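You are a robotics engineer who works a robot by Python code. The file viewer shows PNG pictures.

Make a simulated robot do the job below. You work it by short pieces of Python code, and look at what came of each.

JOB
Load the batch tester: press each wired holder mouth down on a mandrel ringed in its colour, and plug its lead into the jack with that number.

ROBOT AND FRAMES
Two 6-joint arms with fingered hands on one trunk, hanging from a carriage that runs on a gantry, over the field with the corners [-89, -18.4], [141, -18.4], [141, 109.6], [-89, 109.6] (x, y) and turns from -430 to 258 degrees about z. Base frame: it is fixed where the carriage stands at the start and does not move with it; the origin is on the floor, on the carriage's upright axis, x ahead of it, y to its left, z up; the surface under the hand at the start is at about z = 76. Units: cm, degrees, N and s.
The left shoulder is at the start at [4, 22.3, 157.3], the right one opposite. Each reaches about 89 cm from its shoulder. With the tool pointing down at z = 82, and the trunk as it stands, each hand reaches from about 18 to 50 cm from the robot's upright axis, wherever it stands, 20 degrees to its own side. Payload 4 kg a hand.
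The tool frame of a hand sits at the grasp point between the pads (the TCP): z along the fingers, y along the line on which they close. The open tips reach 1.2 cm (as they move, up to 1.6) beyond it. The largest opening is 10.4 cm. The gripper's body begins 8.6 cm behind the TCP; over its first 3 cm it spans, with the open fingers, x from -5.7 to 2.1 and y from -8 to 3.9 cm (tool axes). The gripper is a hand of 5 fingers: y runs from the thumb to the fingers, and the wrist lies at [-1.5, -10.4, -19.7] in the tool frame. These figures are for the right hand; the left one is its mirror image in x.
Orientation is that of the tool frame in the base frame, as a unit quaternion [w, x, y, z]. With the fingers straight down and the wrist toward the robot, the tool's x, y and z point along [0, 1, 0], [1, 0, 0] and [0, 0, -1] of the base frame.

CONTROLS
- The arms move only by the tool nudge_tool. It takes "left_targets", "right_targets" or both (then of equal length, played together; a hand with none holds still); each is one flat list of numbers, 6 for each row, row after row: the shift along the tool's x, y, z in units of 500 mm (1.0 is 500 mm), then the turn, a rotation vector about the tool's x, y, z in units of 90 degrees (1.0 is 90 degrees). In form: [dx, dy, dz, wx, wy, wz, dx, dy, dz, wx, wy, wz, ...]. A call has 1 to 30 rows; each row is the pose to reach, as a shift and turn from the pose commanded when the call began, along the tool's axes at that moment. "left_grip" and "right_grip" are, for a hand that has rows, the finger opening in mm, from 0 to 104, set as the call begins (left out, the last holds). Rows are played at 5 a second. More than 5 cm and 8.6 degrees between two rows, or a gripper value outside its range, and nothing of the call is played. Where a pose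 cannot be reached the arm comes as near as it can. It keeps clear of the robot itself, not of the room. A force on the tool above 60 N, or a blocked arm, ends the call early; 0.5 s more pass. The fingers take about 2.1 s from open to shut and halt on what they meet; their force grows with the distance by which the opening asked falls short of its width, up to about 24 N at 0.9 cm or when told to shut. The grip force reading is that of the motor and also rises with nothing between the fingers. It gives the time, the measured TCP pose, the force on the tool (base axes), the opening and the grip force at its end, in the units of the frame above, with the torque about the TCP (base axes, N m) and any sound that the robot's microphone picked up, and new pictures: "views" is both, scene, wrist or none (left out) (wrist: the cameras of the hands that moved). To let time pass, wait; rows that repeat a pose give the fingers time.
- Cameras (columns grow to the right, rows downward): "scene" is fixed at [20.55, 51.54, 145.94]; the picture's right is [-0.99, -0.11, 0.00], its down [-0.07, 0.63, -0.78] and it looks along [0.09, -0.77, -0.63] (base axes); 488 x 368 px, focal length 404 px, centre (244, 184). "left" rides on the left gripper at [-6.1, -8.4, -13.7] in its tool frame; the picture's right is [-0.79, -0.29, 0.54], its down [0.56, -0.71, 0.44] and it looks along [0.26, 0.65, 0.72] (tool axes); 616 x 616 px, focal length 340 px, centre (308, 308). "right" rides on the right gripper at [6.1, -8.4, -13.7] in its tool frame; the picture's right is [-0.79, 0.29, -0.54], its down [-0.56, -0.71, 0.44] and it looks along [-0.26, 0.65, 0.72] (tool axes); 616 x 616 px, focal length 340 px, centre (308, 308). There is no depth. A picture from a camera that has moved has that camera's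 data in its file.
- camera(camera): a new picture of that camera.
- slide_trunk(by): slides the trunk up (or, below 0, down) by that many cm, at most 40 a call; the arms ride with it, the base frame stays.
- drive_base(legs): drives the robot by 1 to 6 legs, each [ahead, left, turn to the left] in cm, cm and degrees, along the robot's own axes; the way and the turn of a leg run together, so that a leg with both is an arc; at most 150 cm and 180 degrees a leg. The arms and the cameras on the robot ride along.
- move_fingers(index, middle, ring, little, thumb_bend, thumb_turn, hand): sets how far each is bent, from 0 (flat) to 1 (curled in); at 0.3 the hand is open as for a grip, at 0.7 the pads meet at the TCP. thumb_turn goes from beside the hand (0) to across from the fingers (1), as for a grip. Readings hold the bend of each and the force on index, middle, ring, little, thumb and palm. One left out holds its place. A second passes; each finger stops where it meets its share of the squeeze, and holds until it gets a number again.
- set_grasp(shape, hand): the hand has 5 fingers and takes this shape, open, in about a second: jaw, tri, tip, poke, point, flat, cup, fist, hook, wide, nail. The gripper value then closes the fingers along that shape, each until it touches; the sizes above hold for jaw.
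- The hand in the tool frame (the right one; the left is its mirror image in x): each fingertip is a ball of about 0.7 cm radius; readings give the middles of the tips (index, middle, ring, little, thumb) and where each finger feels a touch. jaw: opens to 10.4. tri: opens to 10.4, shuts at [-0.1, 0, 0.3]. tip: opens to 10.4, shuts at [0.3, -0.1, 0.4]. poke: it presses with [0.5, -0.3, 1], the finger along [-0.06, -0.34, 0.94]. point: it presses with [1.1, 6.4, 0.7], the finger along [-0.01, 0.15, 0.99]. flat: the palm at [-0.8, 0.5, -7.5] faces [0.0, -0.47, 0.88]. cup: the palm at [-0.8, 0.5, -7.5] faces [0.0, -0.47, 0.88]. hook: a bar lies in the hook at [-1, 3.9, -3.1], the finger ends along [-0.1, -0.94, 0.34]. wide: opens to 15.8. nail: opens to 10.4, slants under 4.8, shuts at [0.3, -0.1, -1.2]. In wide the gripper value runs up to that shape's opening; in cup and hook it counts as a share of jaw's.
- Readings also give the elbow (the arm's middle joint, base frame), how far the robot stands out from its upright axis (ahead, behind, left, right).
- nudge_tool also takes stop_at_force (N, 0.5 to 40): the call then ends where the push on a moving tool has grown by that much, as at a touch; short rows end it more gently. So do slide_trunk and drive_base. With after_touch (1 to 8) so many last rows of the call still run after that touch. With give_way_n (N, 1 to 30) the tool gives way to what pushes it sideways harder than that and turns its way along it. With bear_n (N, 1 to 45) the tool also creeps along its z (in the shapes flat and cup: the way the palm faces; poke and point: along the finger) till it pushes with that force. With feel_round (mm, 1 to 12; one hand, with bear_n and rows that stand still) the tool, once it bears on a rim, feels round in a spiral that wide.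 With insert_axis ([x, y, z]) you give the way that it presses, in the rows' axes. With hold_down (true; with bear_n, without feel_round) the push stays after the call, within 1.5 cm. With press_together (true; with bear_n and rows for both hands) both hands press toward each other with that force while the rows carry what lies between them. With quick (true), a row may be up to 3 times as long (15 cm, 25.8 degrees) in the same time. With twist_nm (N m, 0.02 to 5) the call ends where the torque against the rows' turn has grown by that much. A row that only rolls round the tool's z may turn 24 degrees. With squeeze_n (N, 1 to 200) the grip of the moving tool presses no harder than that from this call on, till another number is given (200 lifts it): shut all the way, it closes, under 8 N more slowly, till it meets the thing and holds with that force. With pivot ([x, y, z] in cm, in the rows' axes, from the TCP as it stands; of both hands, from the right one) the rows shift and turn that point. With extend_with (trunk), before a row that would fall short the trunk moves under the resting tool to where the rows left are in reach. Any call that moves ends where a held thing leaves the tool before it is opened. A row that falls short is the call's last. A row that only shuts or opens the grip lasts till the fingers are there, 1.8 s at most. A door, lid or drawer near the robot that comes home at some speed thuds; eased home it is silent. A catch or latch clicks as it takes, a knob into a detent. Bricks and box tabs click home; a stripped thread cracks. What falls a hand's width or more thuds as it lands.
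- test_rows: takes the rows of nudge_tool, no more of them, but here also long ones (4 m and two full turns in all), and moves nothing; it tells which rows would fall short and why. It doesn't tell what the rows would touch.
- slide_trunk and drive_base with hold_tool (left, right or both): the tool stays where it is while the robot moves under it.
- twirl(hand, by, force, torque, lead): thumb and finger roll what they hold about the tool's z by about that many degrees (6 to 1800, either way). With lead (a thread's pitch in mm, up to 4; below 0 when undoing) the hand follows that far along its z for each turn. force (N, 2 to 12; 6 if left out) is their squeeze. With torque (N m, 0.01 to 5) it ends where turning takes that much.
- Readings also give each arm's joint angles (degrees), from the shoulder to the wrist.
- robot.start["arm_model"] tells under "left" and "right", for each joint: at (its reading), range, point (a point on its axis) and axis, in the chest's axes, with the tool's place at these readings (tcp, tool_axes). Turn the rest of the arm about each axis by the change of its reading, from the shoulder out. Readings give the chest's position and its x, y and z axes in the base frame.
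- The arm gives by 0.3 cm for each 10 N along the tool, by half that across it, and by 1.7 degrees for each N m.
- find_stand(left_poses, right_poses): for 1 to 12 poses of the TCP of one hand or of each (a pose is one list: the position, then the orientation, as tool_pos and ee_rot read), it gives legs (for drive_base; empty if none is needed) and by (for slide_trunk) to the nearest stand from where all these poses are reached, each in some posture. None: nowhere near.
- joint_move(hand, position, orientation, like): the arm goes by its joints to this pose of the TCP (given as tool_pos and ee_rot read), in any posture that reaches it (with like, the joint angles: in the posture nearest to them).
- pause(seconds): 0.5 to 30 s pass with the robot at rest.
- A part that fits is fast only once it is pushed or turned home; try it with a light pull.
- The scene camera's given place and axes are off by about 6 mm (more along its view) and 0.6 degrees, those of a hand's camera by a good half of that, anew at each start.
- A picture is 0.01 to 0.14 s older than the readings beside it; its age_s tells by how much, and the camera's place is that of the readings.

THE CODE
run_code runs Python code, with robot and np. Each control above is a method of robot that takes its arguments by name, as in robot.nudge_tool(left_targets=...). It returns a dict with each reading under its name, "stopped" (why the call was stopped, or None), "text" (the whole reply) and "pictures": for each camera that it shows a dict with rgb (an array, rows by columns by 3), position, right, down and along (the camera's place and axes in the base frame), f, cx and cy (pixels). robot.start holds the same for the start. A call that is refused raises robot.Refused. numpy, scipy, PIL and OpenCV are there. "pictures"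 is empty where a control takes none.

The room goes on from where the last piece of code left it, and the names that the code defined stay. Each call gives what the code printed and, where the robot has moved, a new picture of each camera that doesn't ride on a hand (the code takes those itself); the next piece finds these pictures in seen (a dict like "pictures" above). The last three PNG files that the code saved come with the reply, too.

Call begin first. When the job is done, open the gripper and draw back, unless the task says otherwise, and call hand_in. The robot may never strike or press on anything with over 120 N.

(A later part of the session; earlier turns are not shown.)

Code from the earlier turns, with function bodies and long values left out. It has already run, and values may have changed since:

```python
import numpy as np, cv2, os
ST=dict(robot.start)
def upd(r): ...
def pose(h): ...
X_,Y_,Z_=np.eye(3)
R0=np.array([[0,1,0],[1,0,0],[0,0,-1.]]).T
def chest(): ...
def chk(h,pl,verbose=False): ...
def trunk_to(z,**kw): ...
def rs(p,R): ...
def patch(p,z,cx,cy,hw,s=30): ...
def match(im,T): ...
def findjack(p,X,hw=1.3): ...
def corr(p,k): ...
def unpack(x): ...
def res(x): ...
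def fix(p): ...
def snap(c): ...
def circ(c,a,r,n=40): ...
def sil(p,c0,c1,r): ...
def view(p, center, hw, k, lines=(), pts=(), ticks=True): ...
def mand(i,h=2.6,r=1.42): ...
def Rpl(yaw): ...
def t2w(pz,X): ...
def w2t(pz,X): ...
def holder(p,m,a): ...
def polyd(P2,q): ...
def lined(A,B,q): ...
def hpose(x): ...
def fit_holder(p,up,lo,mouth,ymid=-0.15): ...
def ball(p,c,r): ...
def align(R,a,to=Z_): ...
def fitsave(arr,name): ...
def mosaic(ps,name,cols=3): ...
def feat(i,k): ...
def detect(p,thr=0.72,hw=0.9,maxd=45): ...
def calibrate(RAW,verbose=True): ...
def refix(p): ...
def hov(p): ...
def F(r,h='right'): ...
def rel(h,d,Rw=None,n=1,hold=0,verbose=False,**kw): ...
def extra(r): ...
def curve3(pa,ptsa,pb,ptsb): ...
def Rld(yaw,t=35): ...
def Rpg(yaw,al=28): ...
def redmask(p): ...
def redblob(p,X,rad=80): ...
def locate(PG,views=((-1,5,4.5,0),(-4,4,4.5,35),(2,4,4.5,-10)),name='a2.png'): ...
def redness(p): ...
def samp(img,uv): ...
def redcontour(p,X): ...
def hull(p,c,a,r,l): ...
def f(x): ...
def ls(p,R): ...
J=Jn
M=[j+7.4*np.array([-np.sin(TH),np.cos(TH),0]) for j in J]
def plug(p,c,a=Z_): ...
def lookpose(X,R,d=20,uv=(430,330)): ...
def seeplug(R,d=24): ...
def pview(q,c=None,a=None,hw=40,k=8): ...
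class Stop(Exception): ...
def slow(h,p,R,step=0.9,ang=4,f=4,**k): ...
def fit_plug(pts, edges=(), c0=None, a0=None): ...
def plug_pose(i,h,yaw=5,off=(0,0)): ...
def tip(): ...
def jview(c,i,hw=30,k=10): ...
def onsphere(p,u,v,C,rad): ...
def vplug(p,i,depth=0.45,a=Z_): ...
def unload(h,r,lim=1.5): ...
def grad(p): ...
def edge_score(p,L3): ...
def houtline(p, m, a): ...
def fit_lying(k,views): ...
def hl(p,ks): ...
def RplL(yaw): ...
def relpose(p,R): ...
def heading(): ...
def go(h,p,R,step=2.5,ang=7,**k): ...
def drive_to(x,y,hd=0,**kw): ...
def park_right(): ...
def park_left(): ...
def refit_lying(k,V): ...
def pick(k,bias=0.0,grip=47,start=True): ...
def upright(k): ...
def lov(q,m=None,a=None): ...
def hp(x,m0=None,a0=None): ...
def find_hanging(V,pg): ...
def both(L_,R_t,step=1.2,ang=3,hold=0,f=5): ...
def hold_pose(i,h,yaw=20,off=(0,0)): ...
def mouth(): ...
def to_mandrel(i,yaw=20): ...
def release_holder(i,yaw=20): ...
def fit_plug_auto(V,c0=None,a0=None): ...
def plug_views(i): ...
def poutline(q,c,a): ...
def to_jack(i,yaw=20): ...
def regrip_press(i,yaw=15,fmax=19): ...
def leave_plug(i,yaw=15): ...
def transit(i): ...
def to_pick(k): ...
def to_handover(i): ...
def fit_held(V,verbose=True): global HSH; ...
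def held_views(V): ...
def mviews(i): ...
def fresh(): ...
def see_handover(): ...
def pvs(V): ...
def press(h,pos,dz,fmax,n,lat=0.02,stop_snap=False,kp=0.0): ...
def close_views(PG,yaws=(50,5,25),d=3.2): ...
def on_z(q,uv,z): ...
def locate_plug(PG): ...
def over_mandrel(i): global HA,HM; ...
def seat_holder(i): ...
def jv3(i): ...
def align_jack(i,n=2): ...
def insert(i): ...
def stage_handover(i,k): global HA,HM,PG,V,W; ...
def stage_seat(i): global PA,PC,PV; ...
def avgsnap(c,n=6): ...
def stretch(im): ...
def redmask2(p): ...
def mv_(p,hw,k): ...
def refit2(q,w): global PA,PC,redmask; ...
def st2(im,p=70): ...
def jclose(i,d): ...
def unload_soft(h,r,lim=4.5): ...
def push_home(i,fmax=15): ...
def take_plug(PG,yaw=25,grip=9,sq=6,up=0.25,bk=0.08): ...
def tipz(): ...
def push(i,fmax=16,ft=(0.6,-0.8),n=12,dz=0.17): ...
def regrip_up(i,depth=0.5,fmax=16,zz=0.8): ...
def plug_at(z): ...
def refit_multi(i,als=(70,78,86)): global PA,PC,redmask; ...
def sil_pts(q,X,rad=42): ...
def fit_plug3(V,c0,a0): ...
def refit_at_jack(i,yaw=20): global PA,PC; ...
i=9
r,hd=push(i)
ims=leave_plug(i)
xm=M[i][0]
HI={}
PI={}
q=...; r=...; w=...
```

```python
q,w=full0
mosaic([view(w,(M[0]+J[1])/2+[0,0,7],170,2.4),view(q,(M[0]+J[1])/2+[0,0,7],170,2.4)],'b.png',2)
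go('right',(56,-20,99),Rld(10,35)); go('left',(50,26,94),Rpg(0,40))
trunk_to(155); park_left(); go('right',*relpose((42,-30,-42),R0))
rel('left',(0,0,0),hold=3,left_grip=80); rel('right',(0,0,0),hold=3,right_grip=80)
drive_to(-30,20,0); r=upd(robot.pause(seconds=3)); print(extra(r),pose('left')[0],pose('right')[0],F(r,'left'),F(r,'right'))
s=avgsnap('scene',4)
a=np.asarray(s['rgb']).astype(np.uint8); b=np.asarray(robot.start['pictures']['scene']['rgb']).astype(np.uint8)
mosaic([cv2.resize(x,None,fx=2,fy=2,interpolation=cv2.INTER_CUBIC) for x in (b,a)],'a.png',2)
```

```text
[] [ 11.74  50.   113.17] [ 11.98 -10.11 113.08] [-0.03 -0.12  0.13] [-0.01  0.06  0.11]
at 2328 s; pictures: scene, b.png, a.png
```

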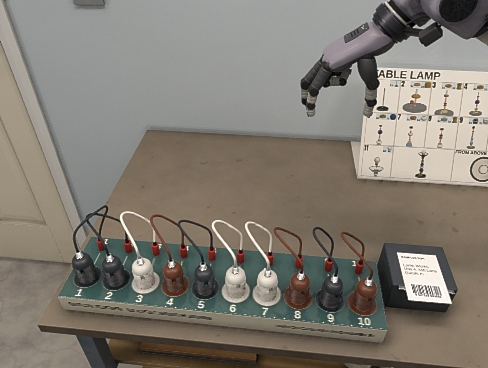

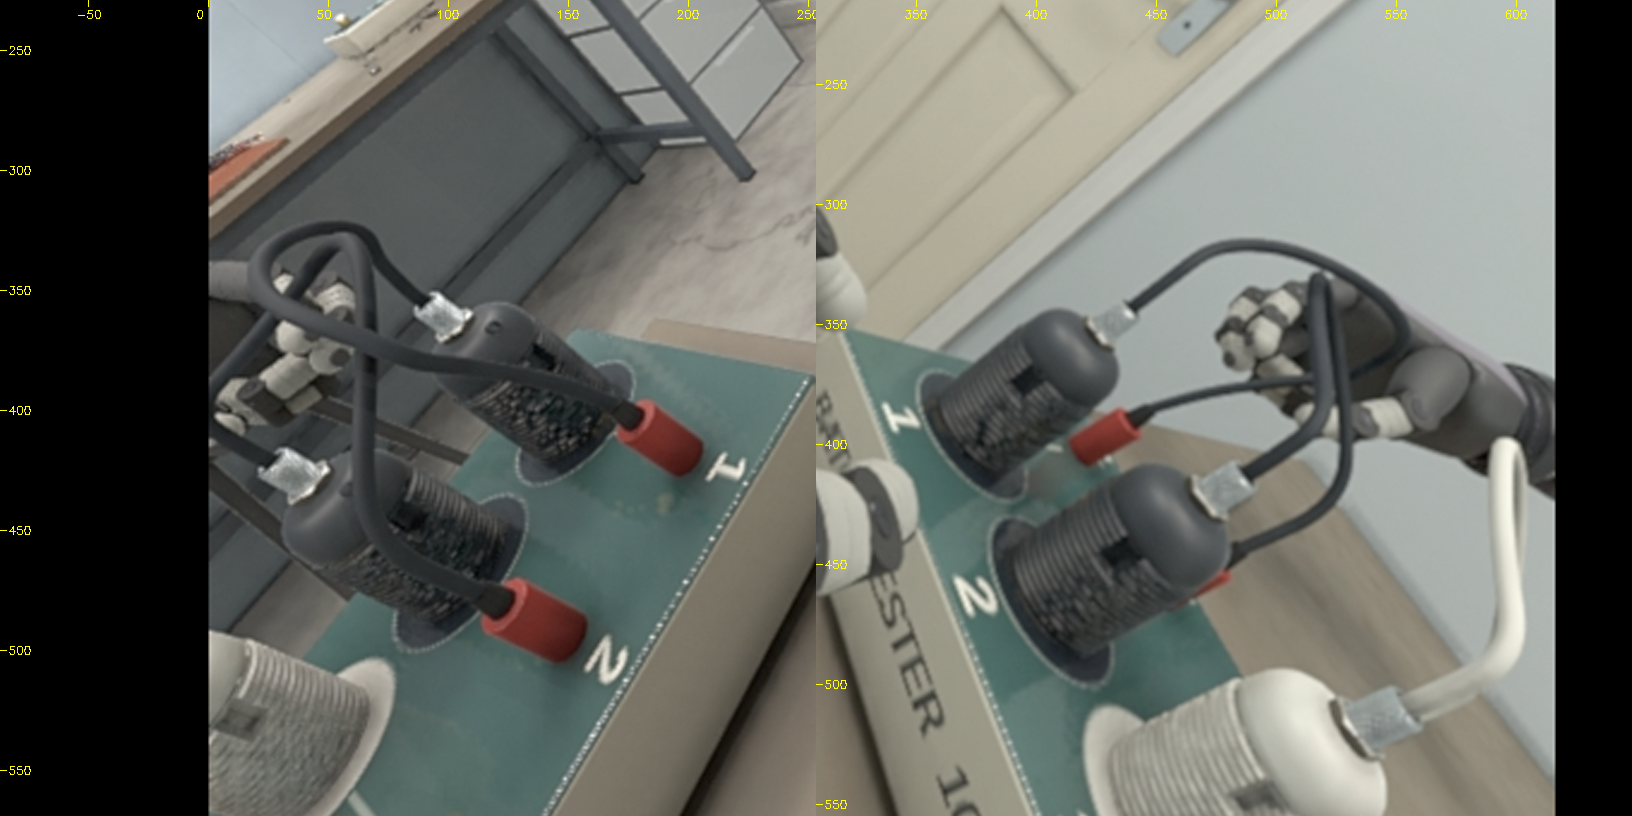

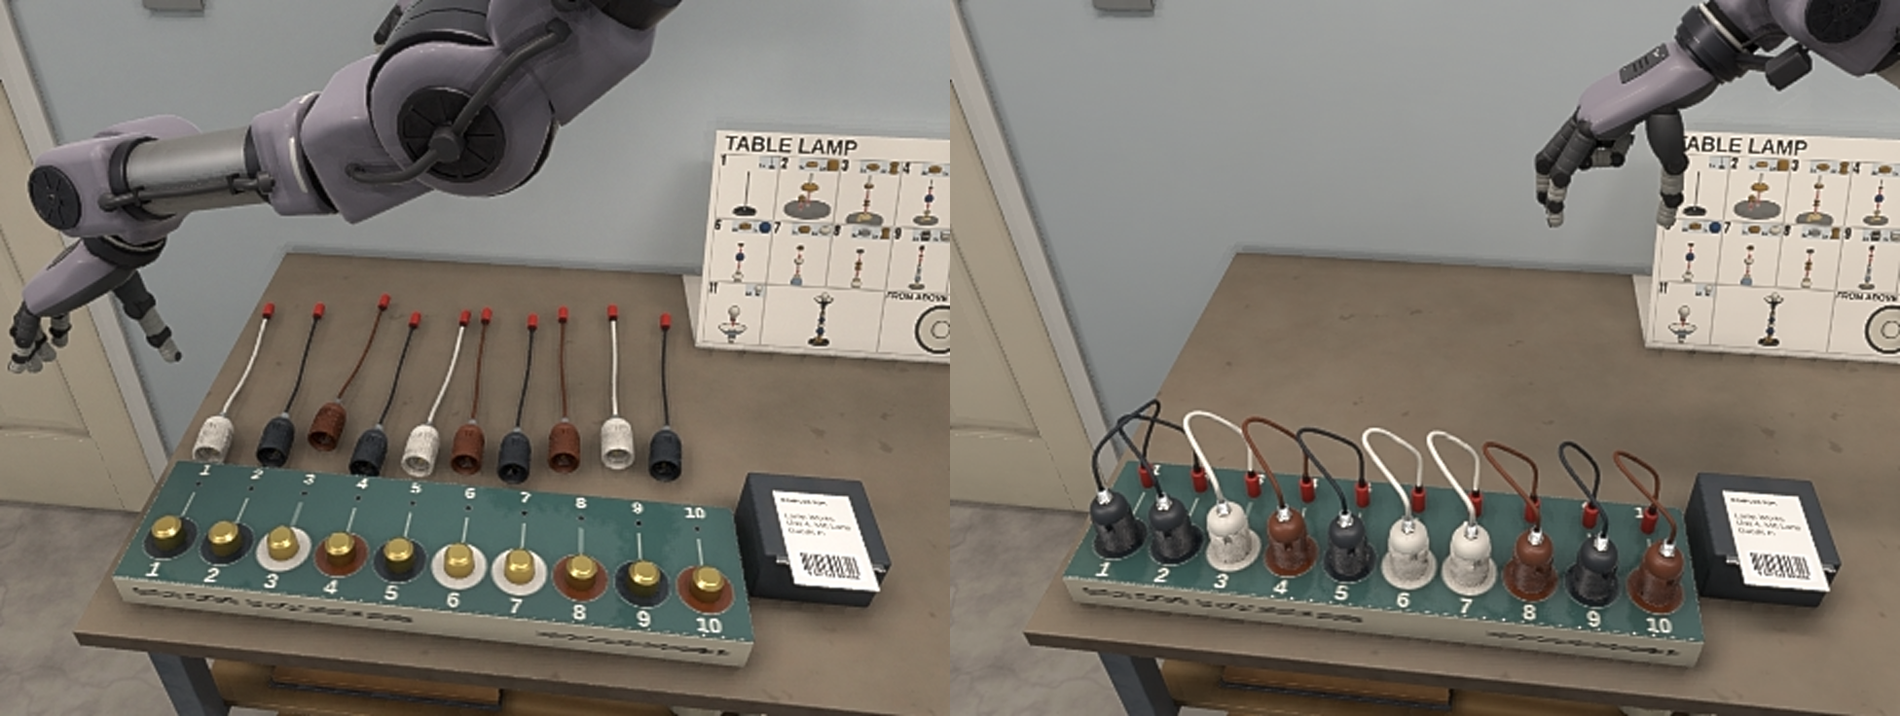

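Request:
hand_in()

```text
Handed in.
```

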